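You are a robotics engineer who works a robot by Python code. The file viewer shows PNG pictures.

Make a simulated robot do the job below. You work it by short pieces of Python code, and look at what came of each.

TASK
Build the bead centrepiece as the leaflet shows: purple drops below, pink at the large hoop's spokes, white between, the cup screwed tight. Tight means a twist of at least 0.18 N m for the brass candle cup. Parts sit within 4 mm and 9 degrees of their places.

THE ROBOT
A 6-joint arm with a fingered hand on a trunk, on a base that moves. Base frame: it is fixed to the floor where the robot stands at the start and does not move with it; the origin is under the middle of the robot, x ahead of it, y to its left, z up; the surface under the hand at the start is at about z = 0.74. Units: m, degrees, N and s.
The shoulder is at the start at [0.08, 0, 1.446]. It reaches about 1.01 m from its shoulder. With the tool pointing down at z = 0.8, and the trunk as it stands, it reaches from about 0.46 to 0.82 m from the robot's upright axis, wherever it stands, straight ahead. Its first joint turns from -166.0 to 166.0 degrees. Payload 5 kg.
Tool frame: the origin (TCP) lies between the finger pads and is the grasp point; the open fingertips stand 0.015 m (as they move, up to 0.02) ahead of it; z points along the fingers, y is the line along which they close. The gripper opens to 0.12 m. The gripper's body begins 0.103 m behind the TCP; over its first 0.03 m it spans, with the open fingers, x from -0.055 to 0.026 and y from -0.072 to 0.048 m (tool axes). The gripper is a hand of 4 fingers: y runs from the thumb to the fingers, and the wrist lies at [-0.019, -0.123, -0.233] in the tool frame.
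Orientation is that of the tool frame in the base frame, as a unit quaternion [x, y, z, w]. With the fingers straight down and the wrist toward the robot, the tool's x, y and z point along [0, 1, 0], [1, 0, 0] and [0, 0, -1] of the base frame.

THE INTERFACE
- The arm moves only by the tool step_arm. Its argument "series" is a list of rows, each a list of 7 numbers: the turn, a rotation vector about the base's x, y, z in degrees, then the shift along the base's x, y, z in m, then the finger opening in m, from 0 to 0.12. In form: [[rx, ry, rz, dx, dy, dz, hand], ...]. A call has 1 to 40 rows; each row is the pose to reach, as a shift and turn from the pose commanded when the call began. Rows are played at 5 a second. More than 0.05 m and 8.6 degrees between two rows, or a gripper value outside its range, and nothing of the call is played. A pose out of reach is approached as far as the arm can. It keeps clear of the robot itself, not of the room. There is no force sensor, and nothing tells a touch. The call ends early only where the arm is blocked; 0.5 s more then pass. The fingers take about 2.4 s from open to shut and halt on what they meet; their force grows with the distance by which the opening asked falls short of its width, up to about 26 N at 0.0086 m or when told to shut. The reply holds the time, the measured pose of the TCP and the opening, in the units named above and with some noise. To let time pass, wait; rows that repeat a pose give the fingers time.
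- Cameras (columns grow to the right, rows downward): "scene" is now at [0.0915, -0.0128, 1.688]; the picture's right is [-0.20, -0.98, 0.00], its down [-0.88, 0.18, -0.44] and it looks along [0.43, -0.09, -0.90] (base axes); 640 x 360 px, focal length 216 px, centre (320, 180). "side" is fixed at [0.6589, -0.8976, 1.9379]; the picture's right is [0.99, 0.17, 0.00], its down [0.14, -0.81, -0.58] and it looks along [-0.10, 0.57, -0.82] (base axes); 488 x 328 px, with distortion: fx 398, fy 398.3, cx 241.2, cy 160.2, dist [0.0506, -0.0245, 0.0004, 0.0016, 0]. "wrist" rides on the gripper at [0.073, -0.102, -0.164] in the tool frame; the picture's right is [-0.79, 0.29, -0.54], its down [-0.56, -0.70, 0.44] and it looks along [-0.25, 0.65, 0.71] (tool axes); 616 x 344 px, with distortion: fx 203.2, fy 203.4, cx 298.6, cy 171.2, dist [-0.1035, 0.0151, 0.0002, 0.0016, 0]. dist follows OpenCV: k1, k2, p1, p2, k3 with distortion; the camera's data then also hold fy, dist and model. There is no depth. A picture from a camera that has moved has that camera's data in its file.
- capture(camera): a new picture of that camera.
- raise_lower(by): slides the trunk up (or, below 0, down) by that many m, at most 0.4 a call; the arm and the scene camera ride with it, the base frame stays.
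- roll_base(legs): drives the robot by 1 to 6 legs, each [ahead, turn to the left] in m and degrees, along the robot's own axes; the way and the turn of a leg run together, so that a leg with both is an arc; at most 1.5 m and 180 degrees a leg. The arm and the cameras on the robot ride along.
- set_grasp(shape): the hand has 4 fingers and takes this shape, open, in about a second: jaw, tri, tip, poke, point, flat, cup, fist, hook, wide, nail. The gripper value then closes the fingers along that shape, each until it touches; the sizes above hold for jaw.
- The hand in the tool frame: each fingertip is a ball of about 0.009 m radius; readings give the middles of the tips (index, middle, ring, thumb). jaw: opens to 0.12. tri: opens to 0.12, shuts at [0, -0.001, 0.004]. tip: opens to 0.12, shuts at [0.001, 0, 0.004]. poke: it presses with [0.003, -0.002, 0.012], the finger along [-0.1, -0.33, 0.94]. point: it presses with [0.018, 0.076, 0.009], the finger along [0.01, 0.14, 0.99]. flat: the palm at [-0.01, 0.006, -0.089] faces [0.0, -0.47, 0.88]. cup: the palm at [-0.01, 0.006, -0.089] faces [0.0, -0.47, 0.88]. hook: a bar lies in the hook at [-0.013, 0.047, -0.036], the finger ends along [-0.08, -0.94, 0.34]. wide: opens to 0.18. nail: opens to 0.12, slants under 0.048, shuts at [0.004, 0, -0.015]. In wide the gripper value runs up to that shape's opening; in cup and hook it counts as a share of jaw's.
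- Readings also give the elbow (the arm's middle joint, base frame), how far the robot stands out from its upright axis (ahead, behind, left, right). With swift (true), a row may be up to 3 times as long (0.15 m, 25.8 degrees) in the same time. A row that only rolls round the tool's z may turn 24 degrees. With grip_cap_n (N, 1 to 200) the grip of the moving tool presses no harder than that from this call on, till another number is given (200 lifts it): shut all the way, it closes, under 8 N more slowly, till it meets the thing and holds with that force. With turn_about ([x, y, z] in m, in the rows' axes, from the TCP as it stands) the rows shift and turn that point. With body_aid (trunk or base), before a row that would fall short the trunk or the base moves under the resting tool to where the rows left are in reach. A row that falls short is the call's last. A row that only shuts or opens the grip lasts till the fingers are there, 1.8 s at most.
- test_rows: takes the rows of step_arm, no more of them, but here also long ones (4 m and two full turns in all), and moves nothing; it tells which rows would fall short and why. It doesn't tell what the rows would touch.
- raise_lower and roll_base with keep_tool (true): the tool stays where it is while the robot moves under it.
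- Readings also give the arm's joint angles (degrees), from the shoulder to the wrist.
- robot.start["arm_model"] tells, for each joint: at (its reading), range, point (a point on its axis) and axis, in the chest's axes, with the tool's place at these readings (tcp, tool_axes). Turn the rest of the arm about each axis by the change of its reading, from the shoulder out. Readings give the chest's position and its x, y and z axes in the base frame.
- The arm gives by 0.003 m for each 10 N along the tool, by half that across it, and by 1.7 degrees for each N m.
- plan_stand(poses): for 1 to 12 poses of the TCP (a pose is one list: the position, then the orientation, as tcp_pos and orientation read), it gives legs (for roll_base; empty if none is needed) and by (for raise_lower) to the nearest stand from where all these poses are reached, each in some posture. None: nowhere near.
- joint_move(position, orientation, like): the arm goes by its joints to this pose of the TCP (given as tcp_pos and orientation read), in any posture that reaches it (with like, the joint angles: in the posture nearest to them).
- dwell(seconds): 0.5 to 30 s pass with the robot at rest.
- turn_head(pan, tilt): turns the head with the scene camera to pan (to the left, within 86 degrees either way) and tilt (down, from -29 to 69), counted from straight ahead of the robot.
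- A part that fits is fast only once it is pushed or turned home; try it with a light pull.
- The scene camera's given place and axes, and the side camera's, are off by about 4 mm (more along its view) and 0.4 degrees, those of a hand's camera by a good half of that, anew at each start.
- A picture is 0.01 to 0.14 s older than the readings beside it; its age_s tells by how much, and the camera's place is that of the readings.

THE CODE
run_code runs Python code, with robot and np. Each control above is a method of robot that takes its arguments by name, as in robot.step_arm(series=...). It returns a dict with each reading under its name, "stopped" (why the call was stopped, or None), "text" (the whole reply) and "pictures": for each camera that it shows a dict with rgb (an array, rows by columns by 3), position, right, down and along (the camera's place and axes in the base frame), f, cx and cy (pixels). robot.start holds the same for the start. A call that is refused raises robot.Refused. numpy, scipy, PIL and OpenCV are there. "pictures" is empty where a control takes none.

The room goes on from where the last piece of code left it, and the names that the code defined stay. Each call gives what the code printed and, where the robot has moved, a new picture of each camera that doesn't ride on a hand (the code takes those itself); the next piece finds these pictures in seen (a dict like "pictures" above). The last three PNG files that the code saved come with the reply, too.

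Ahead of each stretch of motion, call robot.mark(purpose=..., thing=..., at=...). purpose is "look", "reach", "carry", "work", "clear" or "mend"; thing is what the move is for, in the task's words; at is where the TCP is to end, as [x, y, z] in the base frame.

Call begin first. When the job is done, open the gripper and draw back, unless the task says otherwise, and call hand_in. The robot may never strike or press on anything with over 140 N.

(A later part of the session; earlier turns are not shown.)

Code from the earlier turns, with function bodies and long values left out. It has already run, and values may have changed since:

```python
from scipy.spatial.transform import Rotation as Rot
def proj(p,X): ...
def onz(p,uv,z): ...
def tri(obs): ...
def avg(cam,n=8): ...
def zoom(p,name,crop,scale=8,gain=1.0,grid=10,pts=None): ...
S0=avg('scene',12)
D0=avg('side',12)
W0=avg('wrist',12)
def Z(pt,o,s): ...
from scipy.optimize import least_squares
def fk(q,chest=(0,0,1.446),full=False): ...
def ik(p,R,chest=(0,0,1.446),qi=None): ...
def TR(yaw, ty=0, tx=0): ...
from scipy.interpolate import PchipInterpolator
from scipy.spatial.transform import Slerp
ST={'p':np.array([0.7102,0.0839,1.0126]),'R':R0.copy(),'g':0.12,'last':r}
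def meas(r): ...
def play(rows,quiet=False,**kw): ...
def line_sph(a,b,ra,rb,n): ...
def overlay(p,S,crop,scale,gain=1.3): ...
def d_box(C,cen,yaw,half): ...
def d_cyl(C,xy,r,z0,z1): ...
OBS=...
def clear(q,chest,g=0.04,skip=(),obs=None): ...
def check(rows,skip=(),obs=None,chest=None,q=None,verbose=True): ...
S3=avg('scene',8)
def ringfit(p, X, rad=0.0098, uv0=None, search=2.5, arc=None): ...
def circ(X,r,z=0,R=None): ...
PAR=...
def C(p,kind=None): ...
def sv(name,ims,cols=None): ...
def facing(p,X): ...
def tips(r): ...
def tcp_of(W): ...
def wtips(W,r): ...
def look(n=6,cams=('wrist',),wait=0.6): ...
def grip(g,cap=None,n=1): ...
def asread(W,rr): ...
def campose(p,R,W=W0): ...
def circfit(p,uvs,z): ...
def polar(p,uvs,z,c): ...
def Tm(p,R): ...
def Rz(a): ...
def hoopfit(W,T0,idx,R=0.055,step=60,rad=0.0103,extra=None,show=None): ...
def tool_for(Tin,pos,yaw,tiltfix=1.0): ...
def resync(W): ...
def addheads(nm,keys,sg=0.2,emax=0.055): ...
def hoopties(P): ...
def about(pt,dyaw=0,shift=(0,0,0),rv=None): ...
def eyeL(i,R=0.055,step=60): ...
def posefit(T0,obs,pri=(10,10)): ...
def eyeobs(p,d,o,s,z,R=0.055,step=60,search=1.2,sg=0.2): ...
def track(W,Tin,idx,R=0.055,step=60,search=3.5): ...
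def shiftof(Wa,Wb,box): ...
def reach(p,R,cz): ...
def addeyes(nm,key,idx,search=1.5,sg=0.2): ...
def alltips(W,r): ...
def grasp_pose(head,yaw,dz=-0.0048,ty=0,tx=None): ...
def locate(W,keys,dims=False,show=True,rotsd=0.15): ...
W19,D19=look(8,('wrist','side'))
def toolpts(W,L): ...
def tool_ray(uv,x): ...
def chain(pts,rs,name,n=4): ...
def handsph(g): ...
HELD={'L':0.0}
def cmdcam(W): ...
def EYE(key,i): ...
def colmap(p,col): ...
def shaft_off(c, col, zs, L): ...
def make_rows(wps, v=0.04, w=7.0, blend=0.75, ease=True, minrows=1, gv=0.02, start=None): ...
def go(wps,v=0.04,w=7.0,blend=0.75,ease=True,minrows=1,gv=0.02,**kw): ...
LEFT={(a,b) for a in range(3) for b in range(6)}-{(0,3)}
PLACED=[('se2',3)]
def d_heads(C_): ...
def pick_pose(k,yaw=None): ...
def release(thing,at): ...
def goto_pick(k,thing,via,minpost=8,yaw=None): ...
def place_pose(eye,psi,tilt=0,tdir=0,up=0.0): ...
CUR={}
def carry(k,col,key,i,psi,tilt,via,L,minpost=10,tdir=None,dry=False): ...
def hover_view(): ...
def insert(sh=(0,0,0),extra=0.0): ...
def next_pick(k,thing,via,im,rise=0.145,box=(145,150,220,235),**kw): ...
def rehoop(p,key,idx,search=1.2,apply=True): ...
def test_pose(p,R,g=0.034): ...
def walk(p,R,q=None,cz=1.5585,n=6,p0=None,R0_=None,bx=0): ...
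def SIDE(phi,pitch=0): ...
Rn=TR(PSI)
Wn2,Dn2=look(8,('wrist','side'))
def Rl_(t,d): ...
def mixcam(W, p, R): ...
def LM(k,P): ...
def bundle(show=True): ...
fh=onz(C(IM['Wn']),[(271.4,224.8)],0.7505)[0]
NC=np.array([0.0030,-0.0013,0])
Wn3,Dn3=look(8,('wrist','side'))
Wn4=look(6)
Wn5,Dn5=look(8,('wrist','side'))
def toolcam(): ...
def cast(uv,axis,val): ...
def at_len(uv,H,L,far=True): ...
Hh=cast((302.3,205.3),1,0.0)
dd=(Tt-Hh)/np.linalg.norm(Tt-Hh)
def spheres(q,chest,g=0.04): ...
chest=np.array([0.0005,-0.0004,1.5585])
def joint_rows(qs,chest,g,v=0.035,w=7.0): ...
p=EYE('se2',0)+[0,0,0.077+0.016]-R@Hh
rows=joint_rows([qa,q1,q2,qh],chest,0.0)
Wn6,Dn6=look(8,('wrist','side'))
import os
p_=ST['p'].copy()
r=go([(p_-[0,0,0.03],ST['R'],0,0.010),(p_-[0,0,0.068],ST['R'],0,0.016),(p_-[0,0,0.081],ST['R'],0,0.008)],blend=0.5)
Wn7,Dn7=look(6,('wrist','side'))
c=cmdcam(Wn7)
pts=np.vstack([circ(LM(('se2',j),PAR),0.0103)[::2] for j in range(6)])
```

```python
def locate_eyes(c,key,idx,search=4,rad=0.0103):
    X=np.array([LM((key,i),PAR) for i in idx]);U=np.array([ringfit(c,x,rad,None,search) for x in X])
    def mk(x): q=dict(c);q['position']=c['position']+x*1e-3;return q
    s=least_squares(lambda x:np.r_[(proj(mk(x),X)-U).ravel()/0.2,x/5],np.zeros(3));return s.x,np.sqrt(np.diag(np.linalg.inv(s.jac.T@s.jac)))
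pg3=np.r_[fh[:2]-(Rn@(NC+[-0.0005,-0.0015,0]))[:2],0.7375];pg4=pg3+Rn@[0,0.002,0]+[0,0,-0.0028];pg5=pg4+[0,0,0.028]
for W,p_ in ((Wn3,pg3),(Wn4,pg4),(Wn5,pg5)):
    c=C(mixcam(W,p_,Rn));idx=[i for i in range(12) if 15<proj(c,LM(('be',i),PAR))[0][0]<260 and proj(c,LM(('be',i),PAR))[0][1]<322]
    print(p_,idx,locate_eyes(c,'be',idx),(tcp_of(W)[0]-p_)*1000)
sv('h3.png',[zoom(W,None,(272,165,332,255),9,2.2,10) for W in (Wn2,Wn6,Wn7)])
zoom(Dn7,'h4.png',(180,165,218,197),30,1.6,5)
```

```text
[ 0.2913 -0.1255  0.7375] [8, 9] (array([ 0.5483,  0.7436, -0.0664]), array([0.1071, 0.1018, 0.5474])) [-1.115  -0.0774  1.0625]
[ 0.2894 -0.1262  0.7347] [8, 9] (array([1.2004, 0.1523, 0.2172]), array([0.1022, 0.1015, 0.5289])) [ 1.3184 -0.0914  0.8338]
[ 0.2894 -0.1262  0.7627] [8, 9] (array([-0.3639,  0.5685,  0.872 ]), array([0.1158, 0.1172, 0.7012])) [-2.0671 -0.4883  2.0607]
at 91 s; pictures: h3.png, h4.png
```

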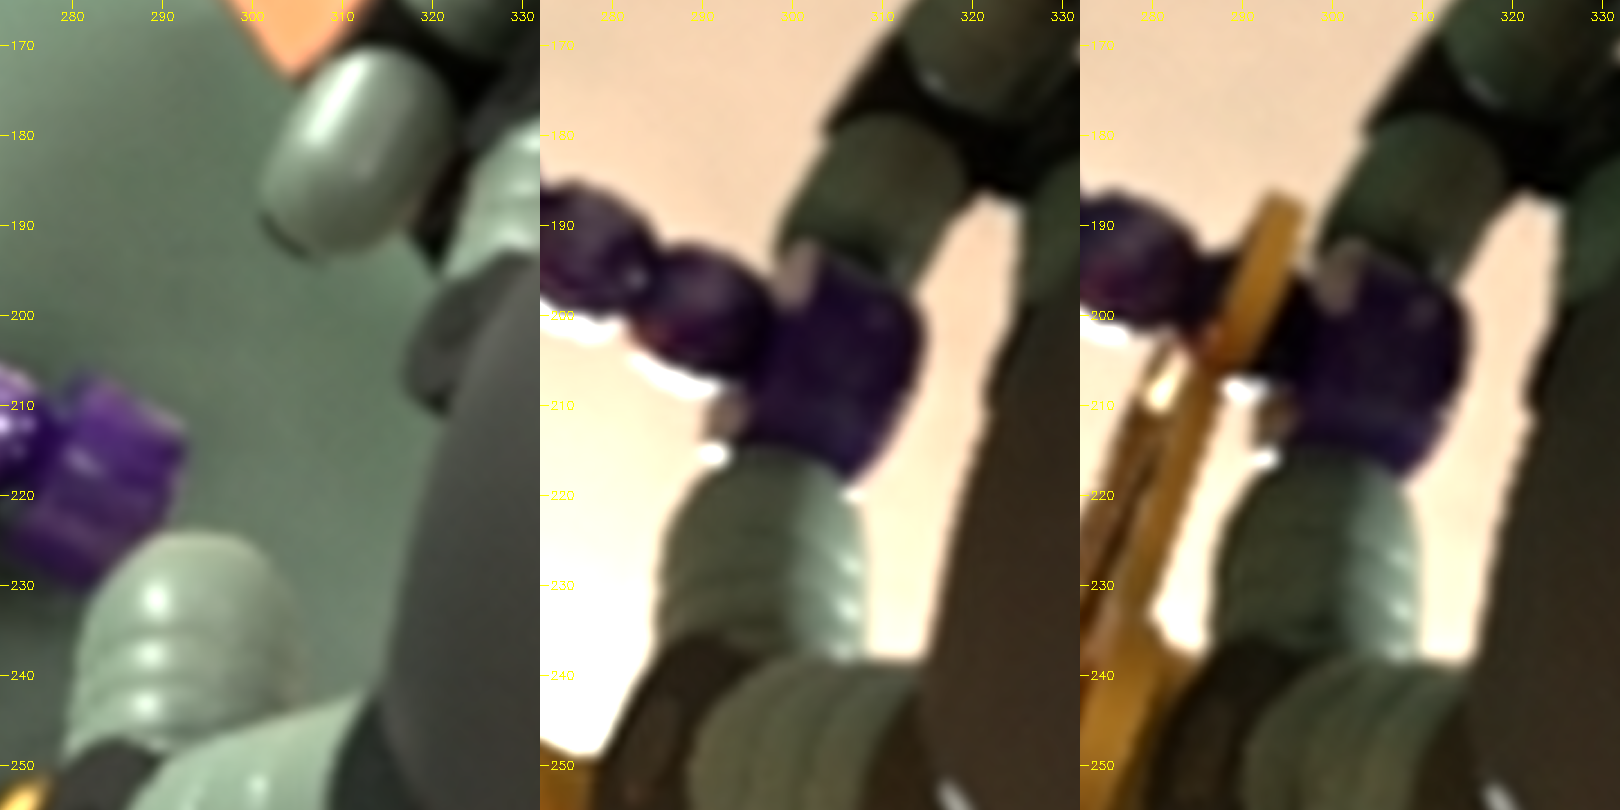

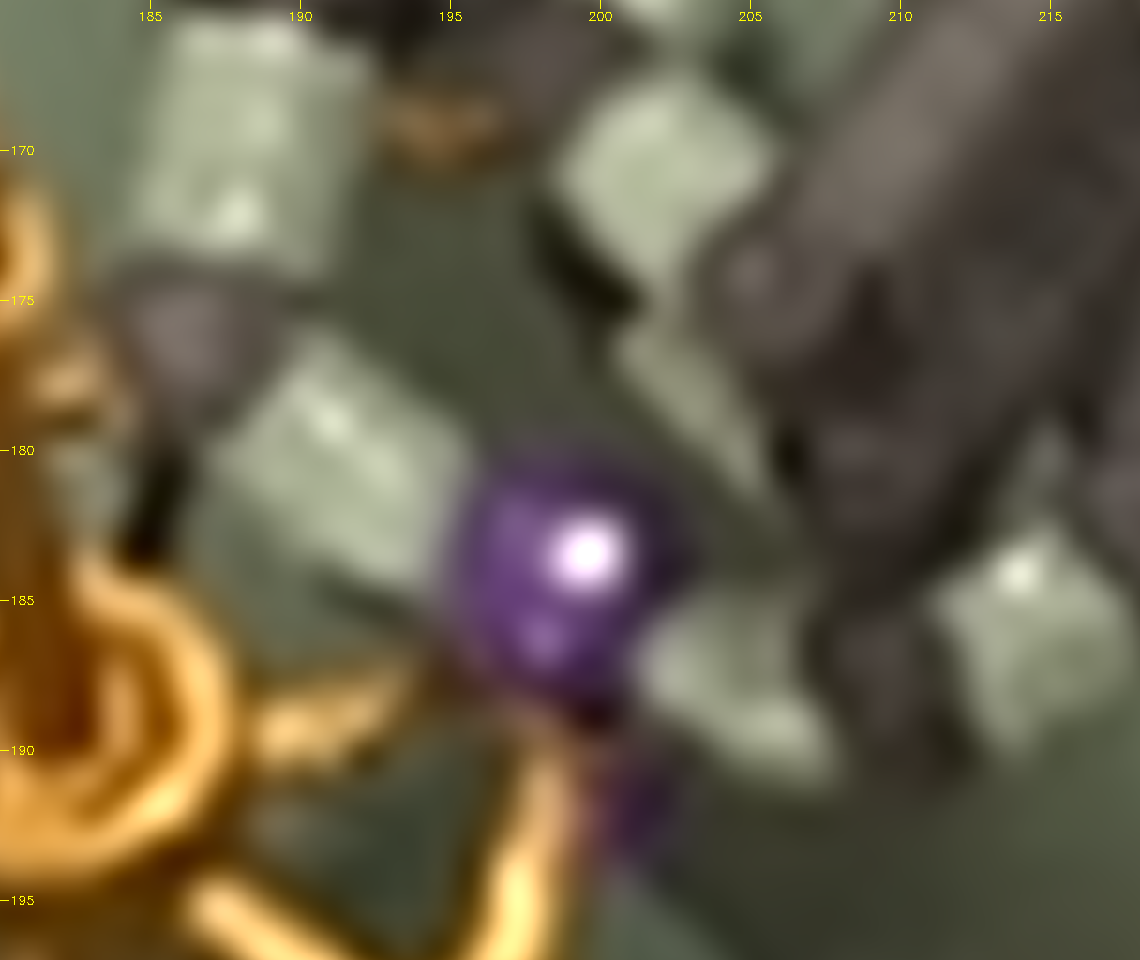

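```python
for n,uv,x in (('iPIP',(329,158),0.010),('iDIP',(315,176),0.006),('tIP',(291,252),0.003),('tMCP',(332,250),0.004)): print(n,cast(uv,0,x))
def handsph(g):
    y=max(g,0.02)/2+0.0085;d=y-0.0185
    H=[(c,r_,'cuff') for c,r_ in line_sph((-0.019,-0.123,-0.233),(-0.019,-0.062,-0.152),0.042,0.036,5)]
    for x in (-0.036,-0.015,0.007): H+=[(c,r_,'palm') for c,r_ in line_sph((x*0.8-0.002,-0.05,-0.14),(x,0.026,-0.098),0.026,0.021,6)]
    H+=[(c,r_,'cam') for c,r_ in line_sph((0.073,-0.102,-0.164),(0.078,-0.115,-0.178),0.016,0.018,2)]
    H+=[(c,r_,'camarm') for c,r_ in line_sph((0.078,-0.115,-0.178),(0.0,-0.09,-0.19),0.012,0.012,5)]
    H+=chain([(0.008,-0.028,-0.109),(0.006,-0.040-d*0.2,-0.085),(0.004,-0.050-d*0.4,-0.062),(0.003,-0.043-d*0.9,-0.027)],[0.019,0.019,0.014,0.0115],'thumb')
    H+=chain([(0.003,-0.043-d*0.9,-0.027),(0.0025,-y,-0.017)],[0.0105,0.009],'thumbtip')
    H+=chain([(0.017,0.030,-0.085),(0.010,0.058+d*0.4,-0.045),(0.006,0.040+d*0.9,-0.022)],[0.013,0.0115,0.01],'index',5)
    H+=chain([(0.006,0.040+d*0.9,-0.022),(0.0037,y,-0.0153)],[0.01,0.009],'indextip',3)
    H+=chain([(-0.015,0.032,-0.088),(-0.013,0.032,-0.038),(-0.012,0.003,-0.038),(-0.011,-0.004,-0.06)],[0.013,0.012,0.011,0.01],'curl')
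    H+=chain([(-0.047,0.028,-0.088),(-0.041,0.028,-0.04),(-0.036,0.002,-0.045),(-0.033,-0.006,-0.07)],[0.013,0.012,0.011,0.01],'curl')
    return H
HELD['pts']=[]
Hs=[(ST['p']+ST['R']@np.array(c),r_,n) for c,r_,n in handsph(0.02)]
sv('h5.png',[overlay(C(Dn7),Hs,(165,110,245,205),9),overlay(cmdcam(Wn7),[h for h in Hs if h[2] not in('cam','camarm','cuff','palm','curl')],(250,110,420,290),4.7,1.8)])
PLACED.append(('se2',0))
def EYE(key,i): return LM((key,i),PAR)+[0,0,0.0017]
GC=np.array([0.0030,-0.0008,-0.0162]);TX=-2.5;dax=TR(0,0,TX).T@[0,0,-1];GO=0.030
HB=0.0100   # grip centre over the head's underside
def place_pose(eye,psi,tilt=0,tdir=0,up=0.0):
    Rl=Rl_(tilt,tdir);R=Rl@TR(psi,0,TX);ax=Rl[:,2]
    return np.array(eye)+ax*(HB+0.001+0.014*np.tan(np.radians(tilt))+up)-R@GC,R,ax
for i in (1,2,5):
    eye=EYE('se2',i);th=29.3+60*i
    for tilt in (4,10,16,21):
        row=[]
        for psi in range(-170,71,15):
            p,R,ax=place_pose(eye,psi,tilt,th,0.0)
            q,e=reach(p,R,1.5585)
            if e>0.5: continue
            q2,e2=ik(p+ax*0.08,R,(0,0,1.5585),q)
            if e2>0.5 or max(abs(q[5]),abs(q2[5]))>113: continue
            cl=[clear(qq,(0,0,1.5585),GO,obs={k:OBS[k] for k in ('post','heads')}) for qq in (q,q2)]
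            if min(c['post'][0] for c in cl)>=8: row.append((psi,min(c['post'][0] for c in cl),cl[0]['heads'][0]))
        print(i,th,'tilt',tilt,row)
```

```text
iPIP [ 0.01    0.0385 -0.0508]
iDIP [ 0.006   0.0328 -0.0262]
tIP [ 0.003  -0.0454 -0.0217]
tMCP [ 0.004  -0.053  -0.0732]
1 89.3 tilt 4 []
1 89.3 tilt 10 [(-125, 9, 33)]
1 89.3 tilt 16 [(-125, 14, 39), (-65, 12, 13), (-5, 10, 13), (10, 14, 19), (25, 18, 19), (40, 12, 18)]
1 89.3 tilt 21 [(-125, 17, 41), (-65, 17, 15), (-50, 9, 10), (-5, 15, 15), (10, 19, 23), (25, 25, 22), (40, 24, 21), (55, 18, 25), (70, 9, 28)]
2 149.3 tilt 4 [(-140, 25, 20), (-125, 27, 8), (-110, 26, -2), (-95, 20, -4), (-80, 14, -2)]
2 149.3 tilt 10 [(-140, 36, 21), (-125, 39, 11), (-110, 34, 2), (-95, 27, 0), (-80, 21, 2), (-65, 9, 9)]
2 149.3 tilt 16 [(-155, 34, 31), (-140, 41, 23), (-125, 46, 14), (-110, 43, 5), (-95, 35, 3), (-80, 27, 6), (-65, 14, 12), (-5, 12, 23), (55, 10, 15)]
2 149.3 tilt 21 [(-170, 25, 38), (-155, 36, 32), (-140, 43, 25), (-125, 48, 16), (-110, 45, 8), (-95, 39, 7), (-80, 30, 9), (-65, 17, 14), (-20, 8, 24), (-5, 17, 26), (10, 9, 29), (55, 15, 18)]
5 329.3 tilt 4 [(10, 8, -1), (25, 17, -4), (40, 25, -4), (55, 27, 3), (70, 26, -2)]
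5 329.3 tilt 10 [(10, 15, 3), (25, 26, 0), (40, 35, -1), (55, 38, 6)]
5 329.3 tilt 16 [(-125, 9, 13), (-110, 14, 6), (-95, 17, 2), (-80, 11, 5), (-5, 10, 14), (10, 22, 7), (25, 33, 4), (40, 40, 3)]
5 329.3 tilt 21 [(-125, 14, 15), (-110, 19, 9), (-95, 25, 6), (-80, 24, 8), (-65, 18, 13), (-50, 9, 20), (-5, 13, 16), (10, 25, 10), (25, 36, 7), (40, 42, 6)]
at 91 s; pictures: h5.png
```

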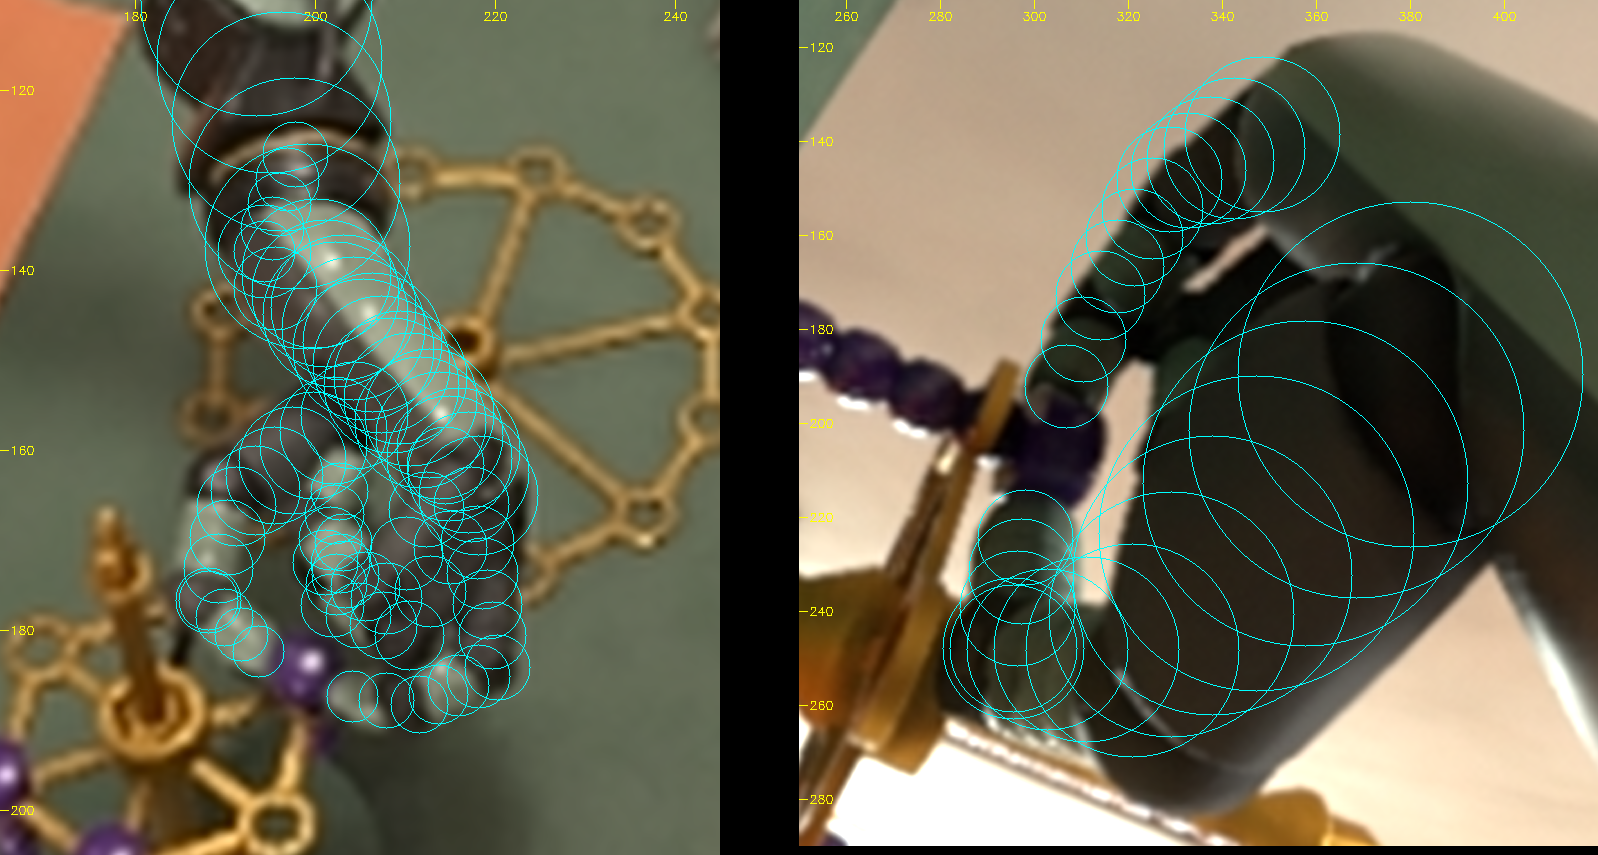

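```python
_hs=handsph
def handsph(g):
    y=max(g,0.02)/2+0.0085;d=y-0.0185
    H=[h for h in _hs(g) if h[2] not in ('thumb','thumbtip','index','indextip')]
    H+=chain([(0.008,-0.028,-0.109),(0.006,-0.043-d*0.2,-0.088),(0.004,-0.055-d*0.4,-0.067),(0.003,-0.045-d*0.9,-0.025)],[0.018,0.018,0.014,0.0115],'thumb')
    H+=chain([(0.003,-0.045-d*0.9,-0.025),(0.0025,-y,-0.017)],[0.0105,0.009],'thumbtip')
    H+=chain([(0.017,0.030,-0.085),(0.010,0.051+d*0.4,-0.046),(0.006,0.037+d*0.9,-0.023)],[0.013,0.0115,0.01],'index',5)
    H+=chain([(0.006,0.037+d*0.9,-0.023),(0.0037,y,-0.0153)],[0.01,0.009],'indextip',3)
    return H
base_pl=list(PLACED)
for i,extra,psis,tilts in ((1,[],(-135,-128,-120,15,25,32),(14,18,21)),(2,[('se2',1)],(-132,-126,-120,-114),(4,10)),(5,[],(48,54,60,66,-88,-80,-72),(3,7,21))):
    PLACED[:]=base_pl+extra;eye=EYE('se2',i);th=29.3+60*i
    for tilt in tilts:
        row=[]
        for psi in psis:
            p,R,ax=place_pose(eye,psi,tilt,th,0.001)
            q,e=reach(p,R,1.5585);q2,e2=ik(p+ax*0.085,R,(0,0,1.5585),q)
            if max(e,e2)>0.5: continue
            cl=[clear(qq,(0,0,1.5585),GO,obs={k:OBS[k] for k in ('post','heads')}) for qq in (q,q2)]
            row.append((psi,min(c['post'][0] for c in cl),cl[0]['heads'][0],round(q2[5])))
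        print(i,'tilt',tilt,row)
PLACED[:]=base_pl
# clearance of the fingers to the neighbours in the rack
def rack_clear(k,yaw,g):
    R=TR(yaw,0,TX);h=LM(('h',)+k,PAR);p=h+[0,0,-0.0145+HB]-R@GC;H=handsph(g);Cc=np.array([p+R@np.array(c) for c,_,_ in H]);rr=np.array([x[1] for x in H])
    d=np.min([d_cyl(Cc,LM(('h',)+q,PAR)[:2],0.0117,0.857,0.8725) for q in LEFT if q!=k],0)-rr;i=d.argmin();return round(d[i]*1000,1),H[i][2]
print([rack_clear((1,1),y,GO) for y in (-56,-52,-47.6,-43,-39)])
```

```text
1 tilt 14 [(-135, 22, 36, -113), (-128, 16, 39, -109), (-120, 9, 39, -104), (15, 14, 20, -80), (25, 13, 19, -87), (32, 11, 18, -92)]
1 tilt 18 [(-135, 25, 37, -113), (-128, 19, 40, -109), (-120, 12, 40, -105), (15, 18, 23, -75), (25, 23, 21, -83), (32, 21, 20, -88)]
1 tilt 21 [(-135, 27, 38, -113), (-128, 21, 41, -110), (-120, 15, 41, -105), (15, 21, 24, -72), (25, 26, 23, -80), (32, 28, 22, -86)]
2 tilt 4 [(-132, 27, -2, -105), (-126, 27, 2, -101), (-120, 27, 6, -97), (-114, 26, 3, -93)]
2 tilt 10 [(-132, 38, 1, -100), (-126, 39, 5, -96), (-120, 38, 9, -92), (-114, 37, 6, -87)]
5 tilt 3 [(48, 24, -3, -105), (54, 25, 2, -108), (60, 25, 5, -110), (66, 24, 2, -111), (-88, -13, -6, -82), (-80, -17, -5, -77), (-72, -20, -3, -73)]
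5 tilt 7 [(48, 32, -1, -106), (54, 33, 3, -108), (60, 32, 7, -109), (66, 32, 4, -111), (-88, -4, -3, -85), (-80, -9, -2, -81), (-72, -14, -1, -78)]
5 tilt 21 [(-88, 28, 5, -95), (-80, 24, 7, -92), (-72, 20, 9, -90)]
[(np.float64(-4.9), 'thumb'), (np.float64(-6.3), 'thumb'), (np.float64(-6.8), 'thumb'), (np.float64(-6.2), 'thumb'), (np.float64(-4.8), 'thumb')]
at 91 s; pictures: none, as the robot has not moved
```

```python
keepL=set(LEFT)
ORDER=[(0,0),(1,1),(2,4),(0,1),(1,0),(1,2),(0,5),(2,3),(1,5),(0,2),(0,4),(2,0),(2,1),(2,2),(2,5)]
for k in ORDER:
    print(k,[(y,float(rack_clear(k,y,GO)[0])) for y in (-100,-92.6,-85,-70,-60,-54,-47.6,-41,-34,-20,-10,-2.6,5)]);LEFT.discard(k)
LEFT=keepL
```

```text
(0, 0) [(-100, -8.0), (-92.6, -8.1), (-85, -6.5), (-70, -0.3), (-60, 3.1), (-54, 2.0), (-47.6, 2.2), (-41, 3.8), (-34, 0.1), (-20, -6.5), (-10, -8.0), (-2.6, -8.1), (5, -6.5)]
(1, 1) [(-100, -10.8), (-92.6, -10.8), (-85, -10.8), (-70, -4.2), (-60, 3.1), (-54, 2.0), (-47.6, 2.2), (-41, 3.8), (-34, 0.1), (-20, -8.2), (-10, -10.8), (-2.6, -10.8), (5, -10.8)]
(2, 4) [(-100, -10.8), (-92.6, -10.8), (-85, -10.8), (-70, -4.2), (-60, 3.3), (-54, 6.1), (-47.6, 6.7), (-41, 7.9), (-34, 7.9), (-20, 8.0), (-10, 9.6), (-2.6, 10.9), (5, 11.8)]
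(0, 1) [(-100, -8.0), (-92.6, -8.1), (-85, -6.5), (-70, -0.3), (-60, 3.1), (-54, 2.0), (-47.6, 2.2), (-41, 3.8), (-34, 6.8), (-20, 8.0), (-10, 9.6), (-2.6, 9.0), (5, 8.0)]
(1, 0) [(-100, 25.6), (-92.6, 21.4), (-85, 15.9), (-70, 6.7), (-60, 3.1), (-54, 2.0), (-47.6, 2.2), (-41, 3.8), (-34, 0.1), (-20, -6.5), (-10, -8.0), (-2.6, -8.1), (5, -6.5)]
(1, 2) [(-100, 9.6), (-92.6, 10.9), (-85, 11.8), (-70, 6.7), (-60, 3.1), (-54, 2.0), (-47.6, 2.2), (-41, 3.8), (-34, 0.1), (-20, -8.2), (-10, -10.8), (-2.6, -10.8), (5, -10.8)]
(0, 5) [(-100, -10.8), (-92.6, -10.8), (-85, -10.8), (-70, -4.2), (-60, 3.3), (-54, 7.5), (-47.6, 9.5), (-41, 5.0), (-34, 0.1), (-20, -6.5), (-10, -8.0), (-2.6, -8.1), (5, -6.5)]
(2, 3) [(-100, -10.8), (-92.6, -10.8), (-85, -10.8), (-70, -4.2), (-60, 3.3), (-54, 7.5), (-47.6, 11.7), (-41, 15.3), (-34, 19.1), (-20, 24.6), (-10, 28.4), (-2.6, 30.8), (5, 27.8)]
(1, 5) [(-100, 28.4), (-92.6, 23.0), (-85, 16.5), (-70, 4.1), (-60, -2.9), (-54, -5.7), (-47.6, -6.8), (-41, -5.6), (-34, -2.1), (-20, -6.5), (-10, -8.0), (-2.6, -8.1), (5, -6.5)]
(0, 2) [(-100, 25.6), (-92.6, 26.0), (-85, 28.0), (-70, 35.4), (-60, 31.3), (-54, 27.9), (-47.6, 25.0), (-41, 23.2), (-34, 22.7), (-20, 25.9), (-10, 25.6), (-2.6, 26.0), (5, 28.0)]
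(0, 4) [(-100, 71.6), (-92.6, 66.2), (-85, 60.0), (-70, 48.5), (-60, 42.2), (-54, 39.2), (-47.6, 36.8), (-41, 35.4), (-34, 35.1), (-20, 38.4), (-10, 43.1), (-2.6, 44.3), (5, 39.4)]
(2, 0) [(-100, -8.0), (-92.6, -8.1), (-85, -6.5), (-70, -0.3), (-60, 6.1), (-54, 6.1), (-47.6, 6.7), (-41, 7.9), (-34, 7.9), (-20, 8.0), (-10, 9.6), (-2.6, 10.9), (5, 11.8)]
(2, 1) [(-100, -8.0), (-92.6, -8.1), (-85, -6.5), (-70, -0.3), (-60, 6.1), (-54, 6.1), (-47.6, 6.7), (-41, 7.9), (-34, 7.9), (-20, 8.0), (-10, 9.6), (-2.6, 10.9), (5, 11.8)]
(2, 2) [(-100, 66.9), (-92.6, 67.6), (-85, 69.6), (-70, 77.2), (-60, 72.4), (-54, 69.4), (-47.6, 67.0), (-41, 65.5), (-34, 65.1), (-20, 67.7), (-10, 72.2), (-2.6, 76.7), (5, 80.2)]
Traceback (most recent call last):
  File "code65", line 5, in <module>
    print(k,[(y,float(rack_clear(k,y,GO)[0])) for y in (-100,-92.6,-85,-70,-60,-54,-47.6,-41,-34,-20,-10,-2.6,5)]);LEFT.discard(k)
                      ~~~~~~~~~~^^^^^^^^
  File "code64", line 27, in rack_clear
    d=np.min([d_cyl(Cc,LM(('h',)+q,PAR)[:2],0.0117,0.857,0.8725) for q in LEFT if q!=k],0)-rr;i=d.argmin();return round(d[i]*1000,1),H[i][2]
      ~~~~~~^^^^^^^^^^^^^^^^^^^^^^^^^^^^^^^^^^^^^^^^^^^^^^^^^^^^^^^^^^^^^^^^^^^^^^^^^^^^^^
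ValueError: zero-size array to reduction operation minimum which has no identity
at 91 s; pictures: none, as the robot has not moved
```

```python
LEFT=keepL;print(sorted(LEFT))
TR_,e_=tri([(C(W0),Z((1243,988),(0,90),5)),(C(S3),(257.3,117.6)),(C(D19),Z((641,243),(215,50),9))]);print('corner',TR_,e_)
TL_,e_=tri([(C(S0),Z((35,72),(155,125),11)),(C(D0),Z((860,62),(230,0),9))]);print(TL_,e_)
BL=onz(C(S0),Z((303,742),(155,125),11),0.745)[0];BR_=onz(C(D0),Z((125,1025),(230,0),9),0.745)[0];print(BL,BR_)
e1=(BL-BR_+TL_-TR_);ww=np.linalg.norm(e1)/2;e1/=np.linalg.norm(e1);e2=TR_-BR_+TL_-BL;e2-=e1*(e2@e1);hh=np.linalg.norm(e2)/2;e2/=np.linalg.norm(e2)
LR=np.c_[e1,e2,np.cross(e1,e2)];LC=(BL+BR_+TL_+TR_)/4;print(ww,hh)
OBS['leaflet']=lambda C_:d_box(C_,LC,LR,np.array([ww/2+0.004,hh/2+0.004,0.005]))
RACKTOP=PAR['rack'][2]-0.0145
def pick_pose(k,yaw):
    R=TR(yaw,0,TX);h=LM(('h',)+k,PAR);return np.r_[h[:2],RACKTOP+HB]-R@GC,R
pg,Rg=pick_pose((2,4),-40)
qa,_=ik(ST['p'],ST['R'],chest,ST['last']['joint angles'])
q1,e1_=ik(ST['p']-ST['R'][:,2]*0.035+[0.01,0,0.012],ST['R'],chest,qa)
q2,e2_=ik(np.array([0.53,-0.24,0.97]),Slerp([0,1],Rot.from_matrix([ST['R'],Rg]))(0.4).as_matrix(),chest,q1)
q3,e3_=reach(pg+[0,0,0.075],Rg,1.5585);q3,e3_=ik(pg+[0,0,0.075],Rg,chest,q3);print(q1.round(),q2.round(),q3.round(),e1_,e2_,e3_)
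qs=np.array([qa,q1,q2,q3]);d=np.r_[0,np.cumsum(np.linalg.norm(np.diff(qs,axis=0),axis=1)**0.7)];f=PchipInterpolator(d/d[-1],qs,axis=0)
wps=[fk(f(t),chest)+(GO,) for t in np.linspace(0,1,31)[1:]]+[(pg+[0,0,0.03],Rg,GO,0.02),(pg,Rg,GO,0.010)]
rows=make_rows(wps,v=0.04,blend=0.3,start=GO)
e,b=check(rows);t=robot.test_rows(series=rows);print(t['text'])
```

```text
[(0, 0), (0, 1), (0, 2), (0, 4), (0, 5), (1, 0), (1, 1), (1, 2), (1, 5), (2, 0), (2, 1), (2, 2), (2, 3), (2, 4), (2, 5)]
corner [0.6357 0.097  1.0023] [array([ 1.2 , -2.15]), array([-0.68, -0.47]), array([-1.  ,  0.65])]
[0.7449 0.5037 1.0035] [array([-0.32, -0.25]), array([-0.2 ,  0.32])]
[0.5963 0.5433 0.745 ] [0.4913 0.1412 0.745 ]
0.41837853189194874 0.2995412687865866
[  6.  -6.   0.  74. -90. -59.  27.] [  6.   1.   0.  92. -55. -66.  15.] [ 17.  24.   0.  65. -18. -53.  29.] 2.996520319590763e-13 2.1205702634072097e-13 7.80132142153911e-13
rows 20 ik 0.0 {'post': (35, 'thumbtip', 0), 'rack': (-16, 'thumbtip', 19), 'wall': (79, 'index', 13), 'leaflet': (132, 'cam', 9), 'table': (106, 'cam', 0), 'heads': (2, 'thumbtip', 0), 'hoop1': (6, 'thumb', 0), 'base': (124, 'indextip', 0)} qmin [  6.  -6.  45. -94. -66.  15.] qmax [ 17.  28.  92. -18. -38.  37.]
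every row is in reach
fingertips at the last pose, as now bent (base frame): [[0.723, -0.239, 0.867], [0.695, -0.234, 0.918], [0.679, -0.25, 0.927], [0.693, -0.216, 0.867]]
at 91 s; pictures: scene, side
```

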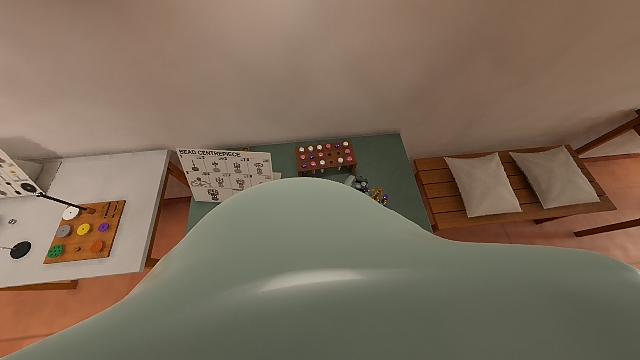

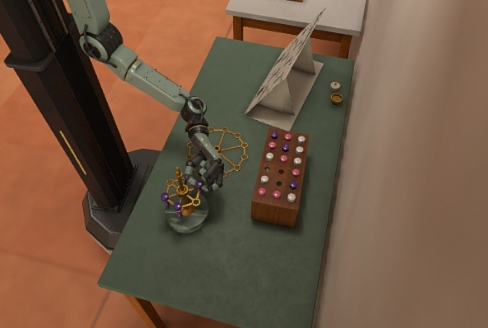

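```python
e,b=check(rows[:-4]);assert b['rack'][0]>10
release('purple drop',pg+[0,0,0.075])
robot.mark(purpose='reach',thing='purple drop',at=np.round(pg,4).tolist())
r=play(rows)
NP=[0]
def sv2(ims,cols=None): NP[0]+=1;sv('p%d.png'%NP[0],ims,cols)
def pick_view(k):
    W=look(5);c=cmdcam(W);CUR['Wp']=W
    keys=[q for q in LEFT if q!=k and proj(c,LM(('h',)+q,PAR))[0][0]<275]
    if len(keys)>=2:
        try: locate(campose(ST['p'],ST['R'],W),keys)
        except Exception as ex: print('no locate',ex)
    h=LM(('h',)+k,PAR)
    return zoom(W,None,(262,158,342,243),7,2.0,10,proj(c,np.r_[circ(h,0.0117,-0.001)[::2],circ(h,0.0117,-0.0145)[::2]]))
im=pick_view((2,4));print(r['fingertips'])
D=avg('side',8);rehoop(D,'se2',(1,2,5))
sv2([im,zoom(D,None,(150,160,215,235),8,1.4,10)])
```

```text
rows 16 ik 0.0 {'post': (35, 'thumbtip', 0), 'rack': (17, 'thumbtip', 15), 'wall': (79, 'index', 13), 'leaflet': (132, 'cam', 9), 'table': (106, 'cam', 0), 'heads': (2, 'thumbtip', 0), 'hoop1': (6, 'thumb', 0), 'base': (124, 'indextip', 0)} qmin [  6.  -6.  55. -94. -66.  15.] qmax [ 17.  25.  92. -18. -45.  33.]
t 97.2 n 20 p [ 0.7081 -0.2305  0.8517] err mm [0.2 0.2 0.5] rot [-0.08  0.11 -0.05] w 0.0306 tips [0.0035, 0.0243, -0.0148] [0.0028, -0.0253, -0.0165] chest 1.5571 q [17.2, 27.8, 0.0, 45.3, -23.5, -38.3, 36.8]
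n 5 true-cam [ 0.62  0.11  1.39  0.    0.04 -0.17] rms 0.28
[[0.0035, 0.0243, -0.0148], [-0.0103, -0.0044, -0.0556], [-0.032, -0.0087, -0.0661], [0.0028, -0.0253, -0.0165]]
hoop moved [-0.17  0.17  1.78] res [-0.09  0.11  0.02 -0.15  0.07  0.04]
at 97 s; pictures: scene, side, p1.png
```

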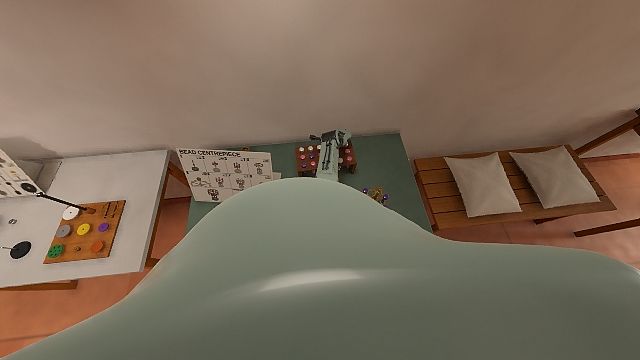

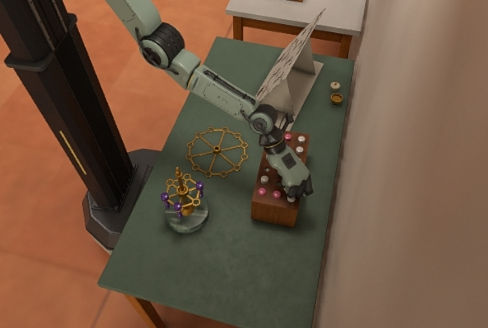

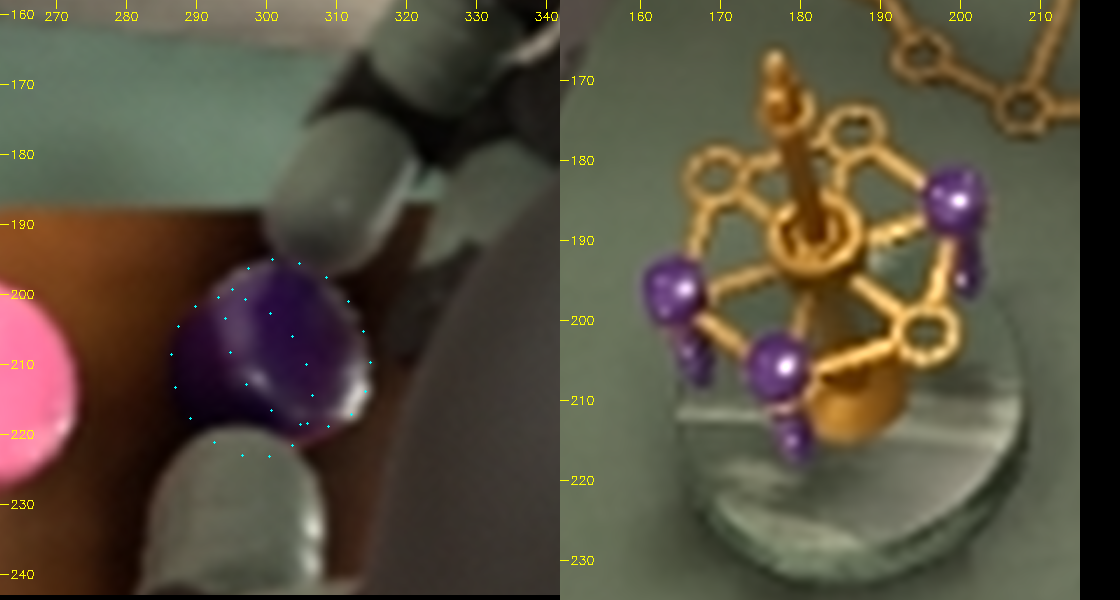

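```python
r=play([[0,0,0,0,0,0,0.0]],grip_cap_n=5)
Wa=look(5)
robot.mark(purpose='carry',thing='purple drop',at=np.round(EYE('se2',1),4).tolist())
r=go([(ST['p']+[0,0,0.045],ST['R'],0,0.014)])
Wb=look(5,wait=1.2);print(r['fingertips'])
L=0.081
pts=[ST['p']+ST['R']@(GC+dax*z) for z in (-0.003,0.02,0.03,0.04,L)]
sv2([zoom(W,None,(250,158,342,250),8,2.0,10,proj(cmdcam(Wb),pts)) for W in (Wa,Wb)])
```

```text
t 98.1 n 1 p [ 0.7083 -0.2301  0.8515] err mm [0.4 0.6 0.3] rot [ 0.07  0.06 -0.05] w 0.0224 tips [0.0041, 0.0182, -0.0142] [0.003, -0.0218, -0.0168] chest 1.5571 q [17.2, 27.8, 0.0, 45.3, -23.5, -38.3, 36.8]
t 99.5 n 5 p [ 0.706  -0.2301  0.896 ] err mm [-1.9  0.6 -0.2] rot [-0.08  0.11 -0.05] w 0.0177 tips [0.0038, 0.0175, -0.0149] [0.0031, -0.0216, -0.0169] chest 1.5571 q [17.3, 24.6, 0.0, 58.5, -19.6, -47.6, 31.4]
[[0.0038, 0.0175, -0.0149], [-0.0106, -0.0029, -0.0672], [-0.0327, -0.0059, -0.0761], [0.0031, -0.0216, -0.0169]]
at 100 s; pictures: scene, side, p2.png
```

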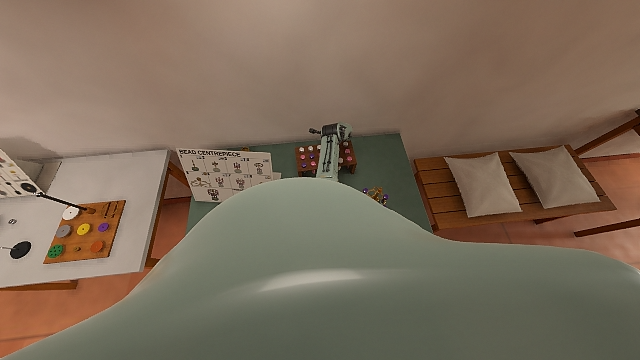

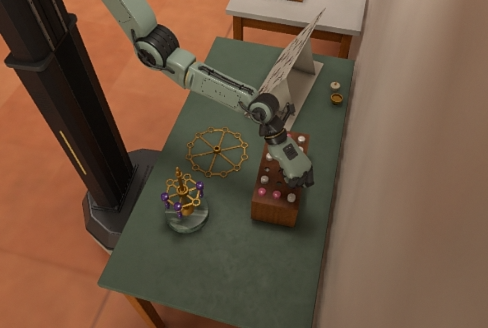

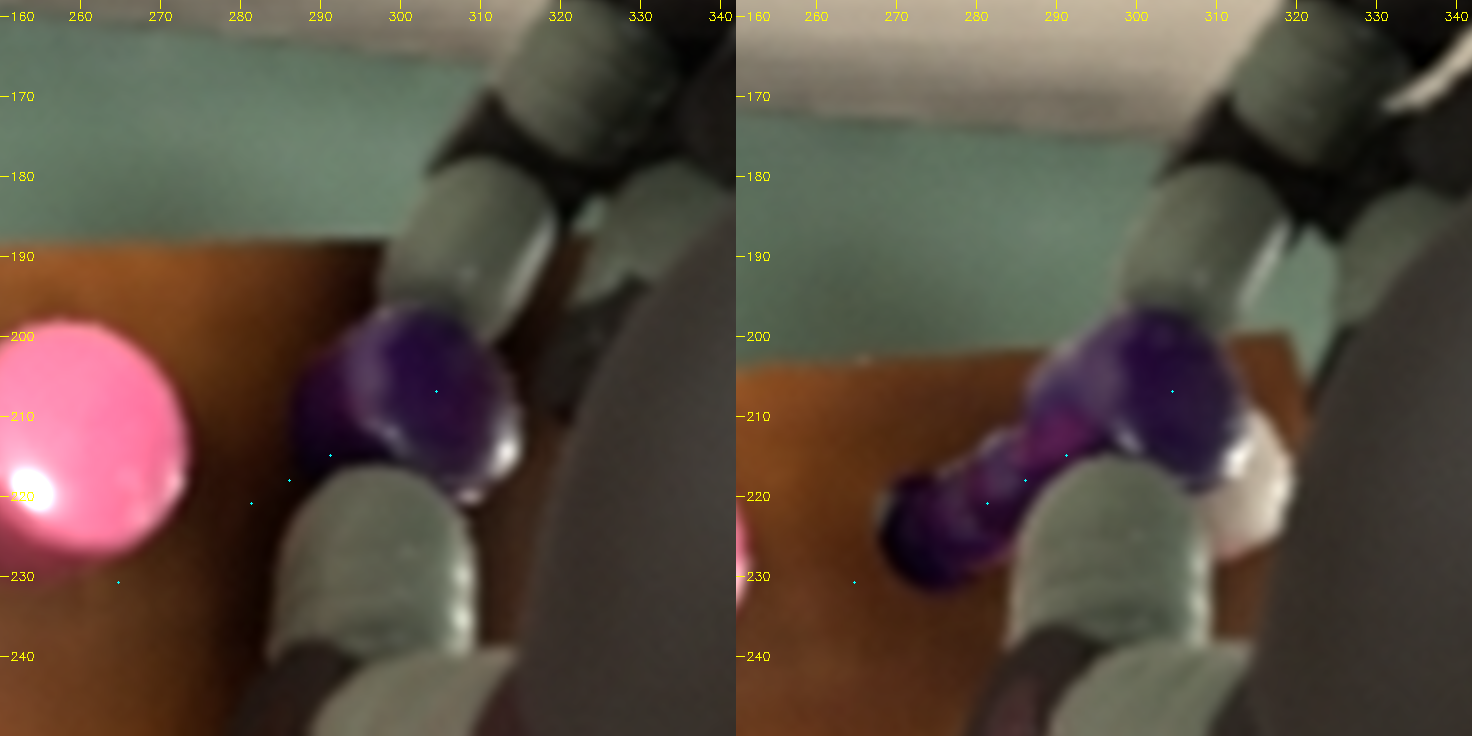

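```python
GC=np.array([0.0032,-0.0016,-0.0162]);HB=0.011
def carry(k,col,key,i,psi,tilt,via,L,minpost=10,tdir=None,dry=False,lifted=0.0,close=True):
    th=(PAR[key][3]+i*(60 if key=='se2' else 30)) if tdir is None else tdir
    up=L-HB+0.008
    ph,Rh,ax=place_pose(EYE(key,i),psi,tilt,th,up);HELD['L']=L
    wps=([] if lifted else [(ST['p']+[0,0,0.016],ST['R'],0,0.012)])+[(ST['p']+[0,0,L+0.022-lifted],ST['R'],0,0.025)]
    sl=Slerp([0,1],Rot.from_matrix([ST['R'],Rh]))
    wps+=[(np.array(v[:3]),sl(v[3]).as_matrix(),0) for v in via(ph,ax)]+[(ph,Rh,0,0.03)]
    rows=make_rows(wps,blend=1.0,start=0)
    e,b=check(rows)
    assert e<1 and b['post'][0]>=minpost and b['leaflet'][0]>15 and b['heads'][0]>3,'path'
    t=robot.test_rows(series=rows);assert 'every row' in t['text'],t['text']
    if dry: return
    if close:
        robot.mark(purpose='reach',thing=col+' drop',at=np.round(ST['p'],4).tolist())
        r=play([[0,0,0,0,0,0,0.0]],quiet=True,grip_cap_n=5);print('grip',r['grip_width']);assert 0.014<r['grip_width']<0.027
    robot.mark(purpose='carry',thing=col+' drop',at=np.round(ph-ax*up,4).tolist())
    r=play(rows);LEFT.discard(k)
    CUR.update(key=key,i=i,ax=ax,up=up,col=col,L=L)
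    return hover_view()
def hover_view():
    W,D=look(6,('wrist','side'));key,i,L,col=CUR['key'],CUR['i'],CUR['L'],CUR['col'];CUR.update(W=W,D=D)
    n=6 if key=='se2' else 12
    pts=np.vstack([circ(LM((key,j),PAR),0.0103)[::2] for j in range(n)]+[[ST['p']+ST['R']@(GC+dax*z) for z in (-0.003,L-0.02,L-0.01,L,L+0.009)]])
    for c in (cmdcam(W),C(D)):
        o,nn,end=shaft_off(c,col,L-np.array([0.03,0.024,0.018,0.012]),L);print((o*1000).round(1).tolist(),nn.round(2),round(end*1000,1))
    u=proj(C(D),EYE(key,i))[0].round()
    sv2([zoom(W,None,(230,185,320,275),9,1.7,10,proj(cmdcam(W),pts)),zoom(D,None,(u[0]-22,u[1]-28,u[0]+23,u[1]+17),18,1.4,10,proj(C(D),pts))])
carry((2,4),'purple','se2',1,25,19,lambda ph,ax:[(0.52,-0.20,1.03,0.6),tuple(ph+ax*0.06+[0.01,0.0,0])+(1,)],0.081,lifted=0.045,close=False)
```

```text
rows 16 ik 0.0 {'post': (48, 'curl', 15), 'rack': (-31, 'drop', 0), 'wall': (81, 'index', 0), 'leaflet': (183, 'cam', 0), 'table': (102, 'drop', 0), 'heads': (41, 'drop', 15), 'hoop1': (13, 'drop', 15), 'base': (131, 'drop', 15)} qmin [ 17. -11.  60. -19. -87. -82.] qmax [ 52.  24. 123.  28. -49.  31.]
t 103.1 n 16 p [ 0.3773 -0.2405  0.9562] err mm [-1.9 -0.2  0.5] rot [-0.04  0.29 -0.04] w 0.0177 tips [0.0038, 0.0175, -0.0149] [0.0031, -0.0216, -0.0169] chest 1.5571 q [51.8, -11.0, 0.0, 114.8, 27.5, -81.3, -81.6]
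[[0.1, 10.1], [-0.7, 8.0], [-0.0, 10.2], [0.3, 5.8]] [-0.15 -0.94  0.32] -5.6
[[0.9, 9.3], [1.0, 10.1], [0.9, 8.6], [1.0, 5.6]] [ 0.96  0.28 -0.09] -8.4
at 103 s; pictures: scene, side, p3.png
```

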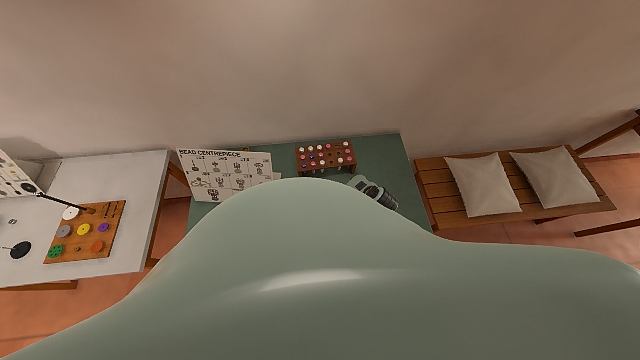

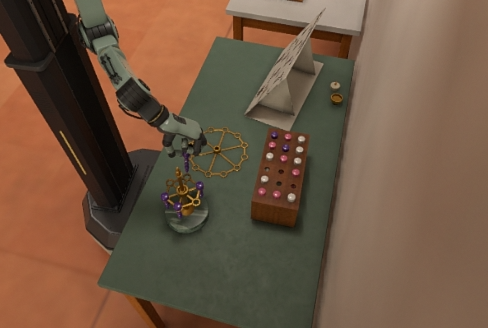

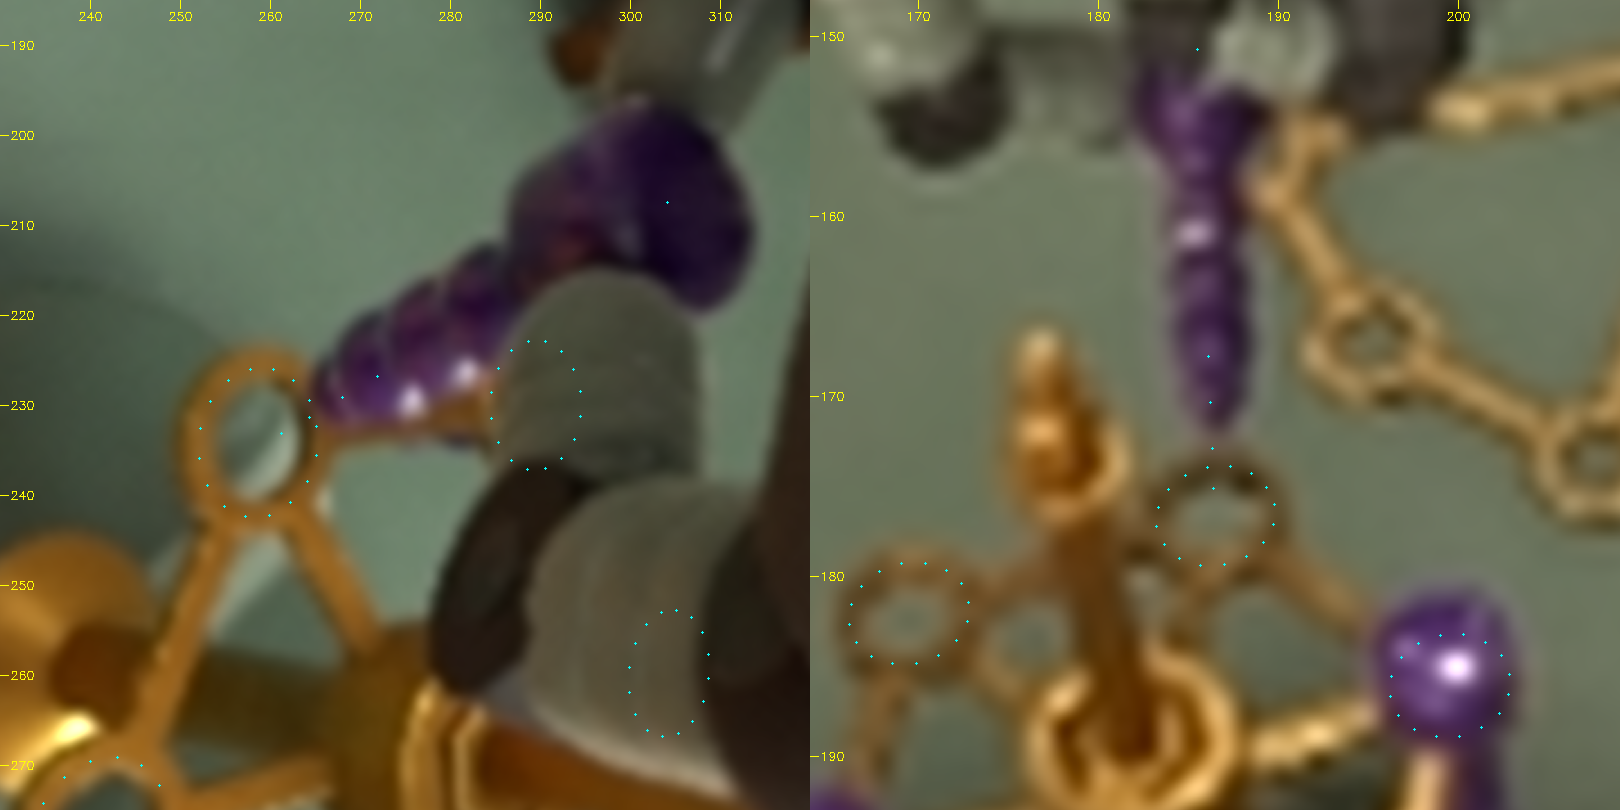

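```python
def insert(sh=(0,0,0),extra=0.0):
    ax,up=CUR['ax'],CUR['up'];sh=np.array(sh,float)*1e-3;p=ST['p']+sh
    wps=([(p-ax*0.005,ST['R'],0,0.008)] if np.linalg.norm(sh)>3e-4 else [])+[(p-ax*0.024,ST['R'],0,0.010),(p-ax*(up-0.012),ST['R'],0,0.016),(p-ax*(up+extra),ST['R'],0,0.010)]
    r=go(wps,blend=0.5)
    W=look(4);a,b=CUR['W']['f32'][199:214,296:311],W['f32'][199:214,296:311]
    ch=lambda f:np.log(f+10)-np.log(f+10).mean(-1,keepdims=True)
    d=np.median(np.abs(ch(a)-ch(b)).sum(-1));err=np.linalg.norm(meas(r)[0]-ST['p'])
    print('head change',round(float(d),3),'err',round(err*1000,1));CUR['W2']=W
    im=zoom(W,None,(240,160,340,260),6,1.7,10,proj(cmdcam(W),circ(LM((CUR['key'],CUR['i']),PAR),0.0103)[::2]))
    ok=d<0.22 and err<0.005 and not r['stopped'] and 0.014<r['grip_width']<0.027
    if not ok: sv2([im])
    assert ok,'insert'
    PLACED.append((CUR['key'],CUR['i']));return im
im=insert((-0.5,0.3,0))
D=avg('side',6);sv2([im,zoom(D,None,(150,140,215,215),8,1.4,10)])
```

```text
t 105.0 n 8 p [ 0.3775 -0.2665  0.8821] err mm [-1.7 -1.1  0.1] rot [-0.04  0.29 -0.04] w 0.0177 tips [0.0038, 0.0175, -0.0149] [0.0031, -0.0216, -0.0169] chest 1.5571 q [54.6, -8.3, 0.0, 100.1, 29.8, -72.1, -90.0]
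head change 0.065 err 2.0
at 105 s; pictures: scene, side, p4.png
```

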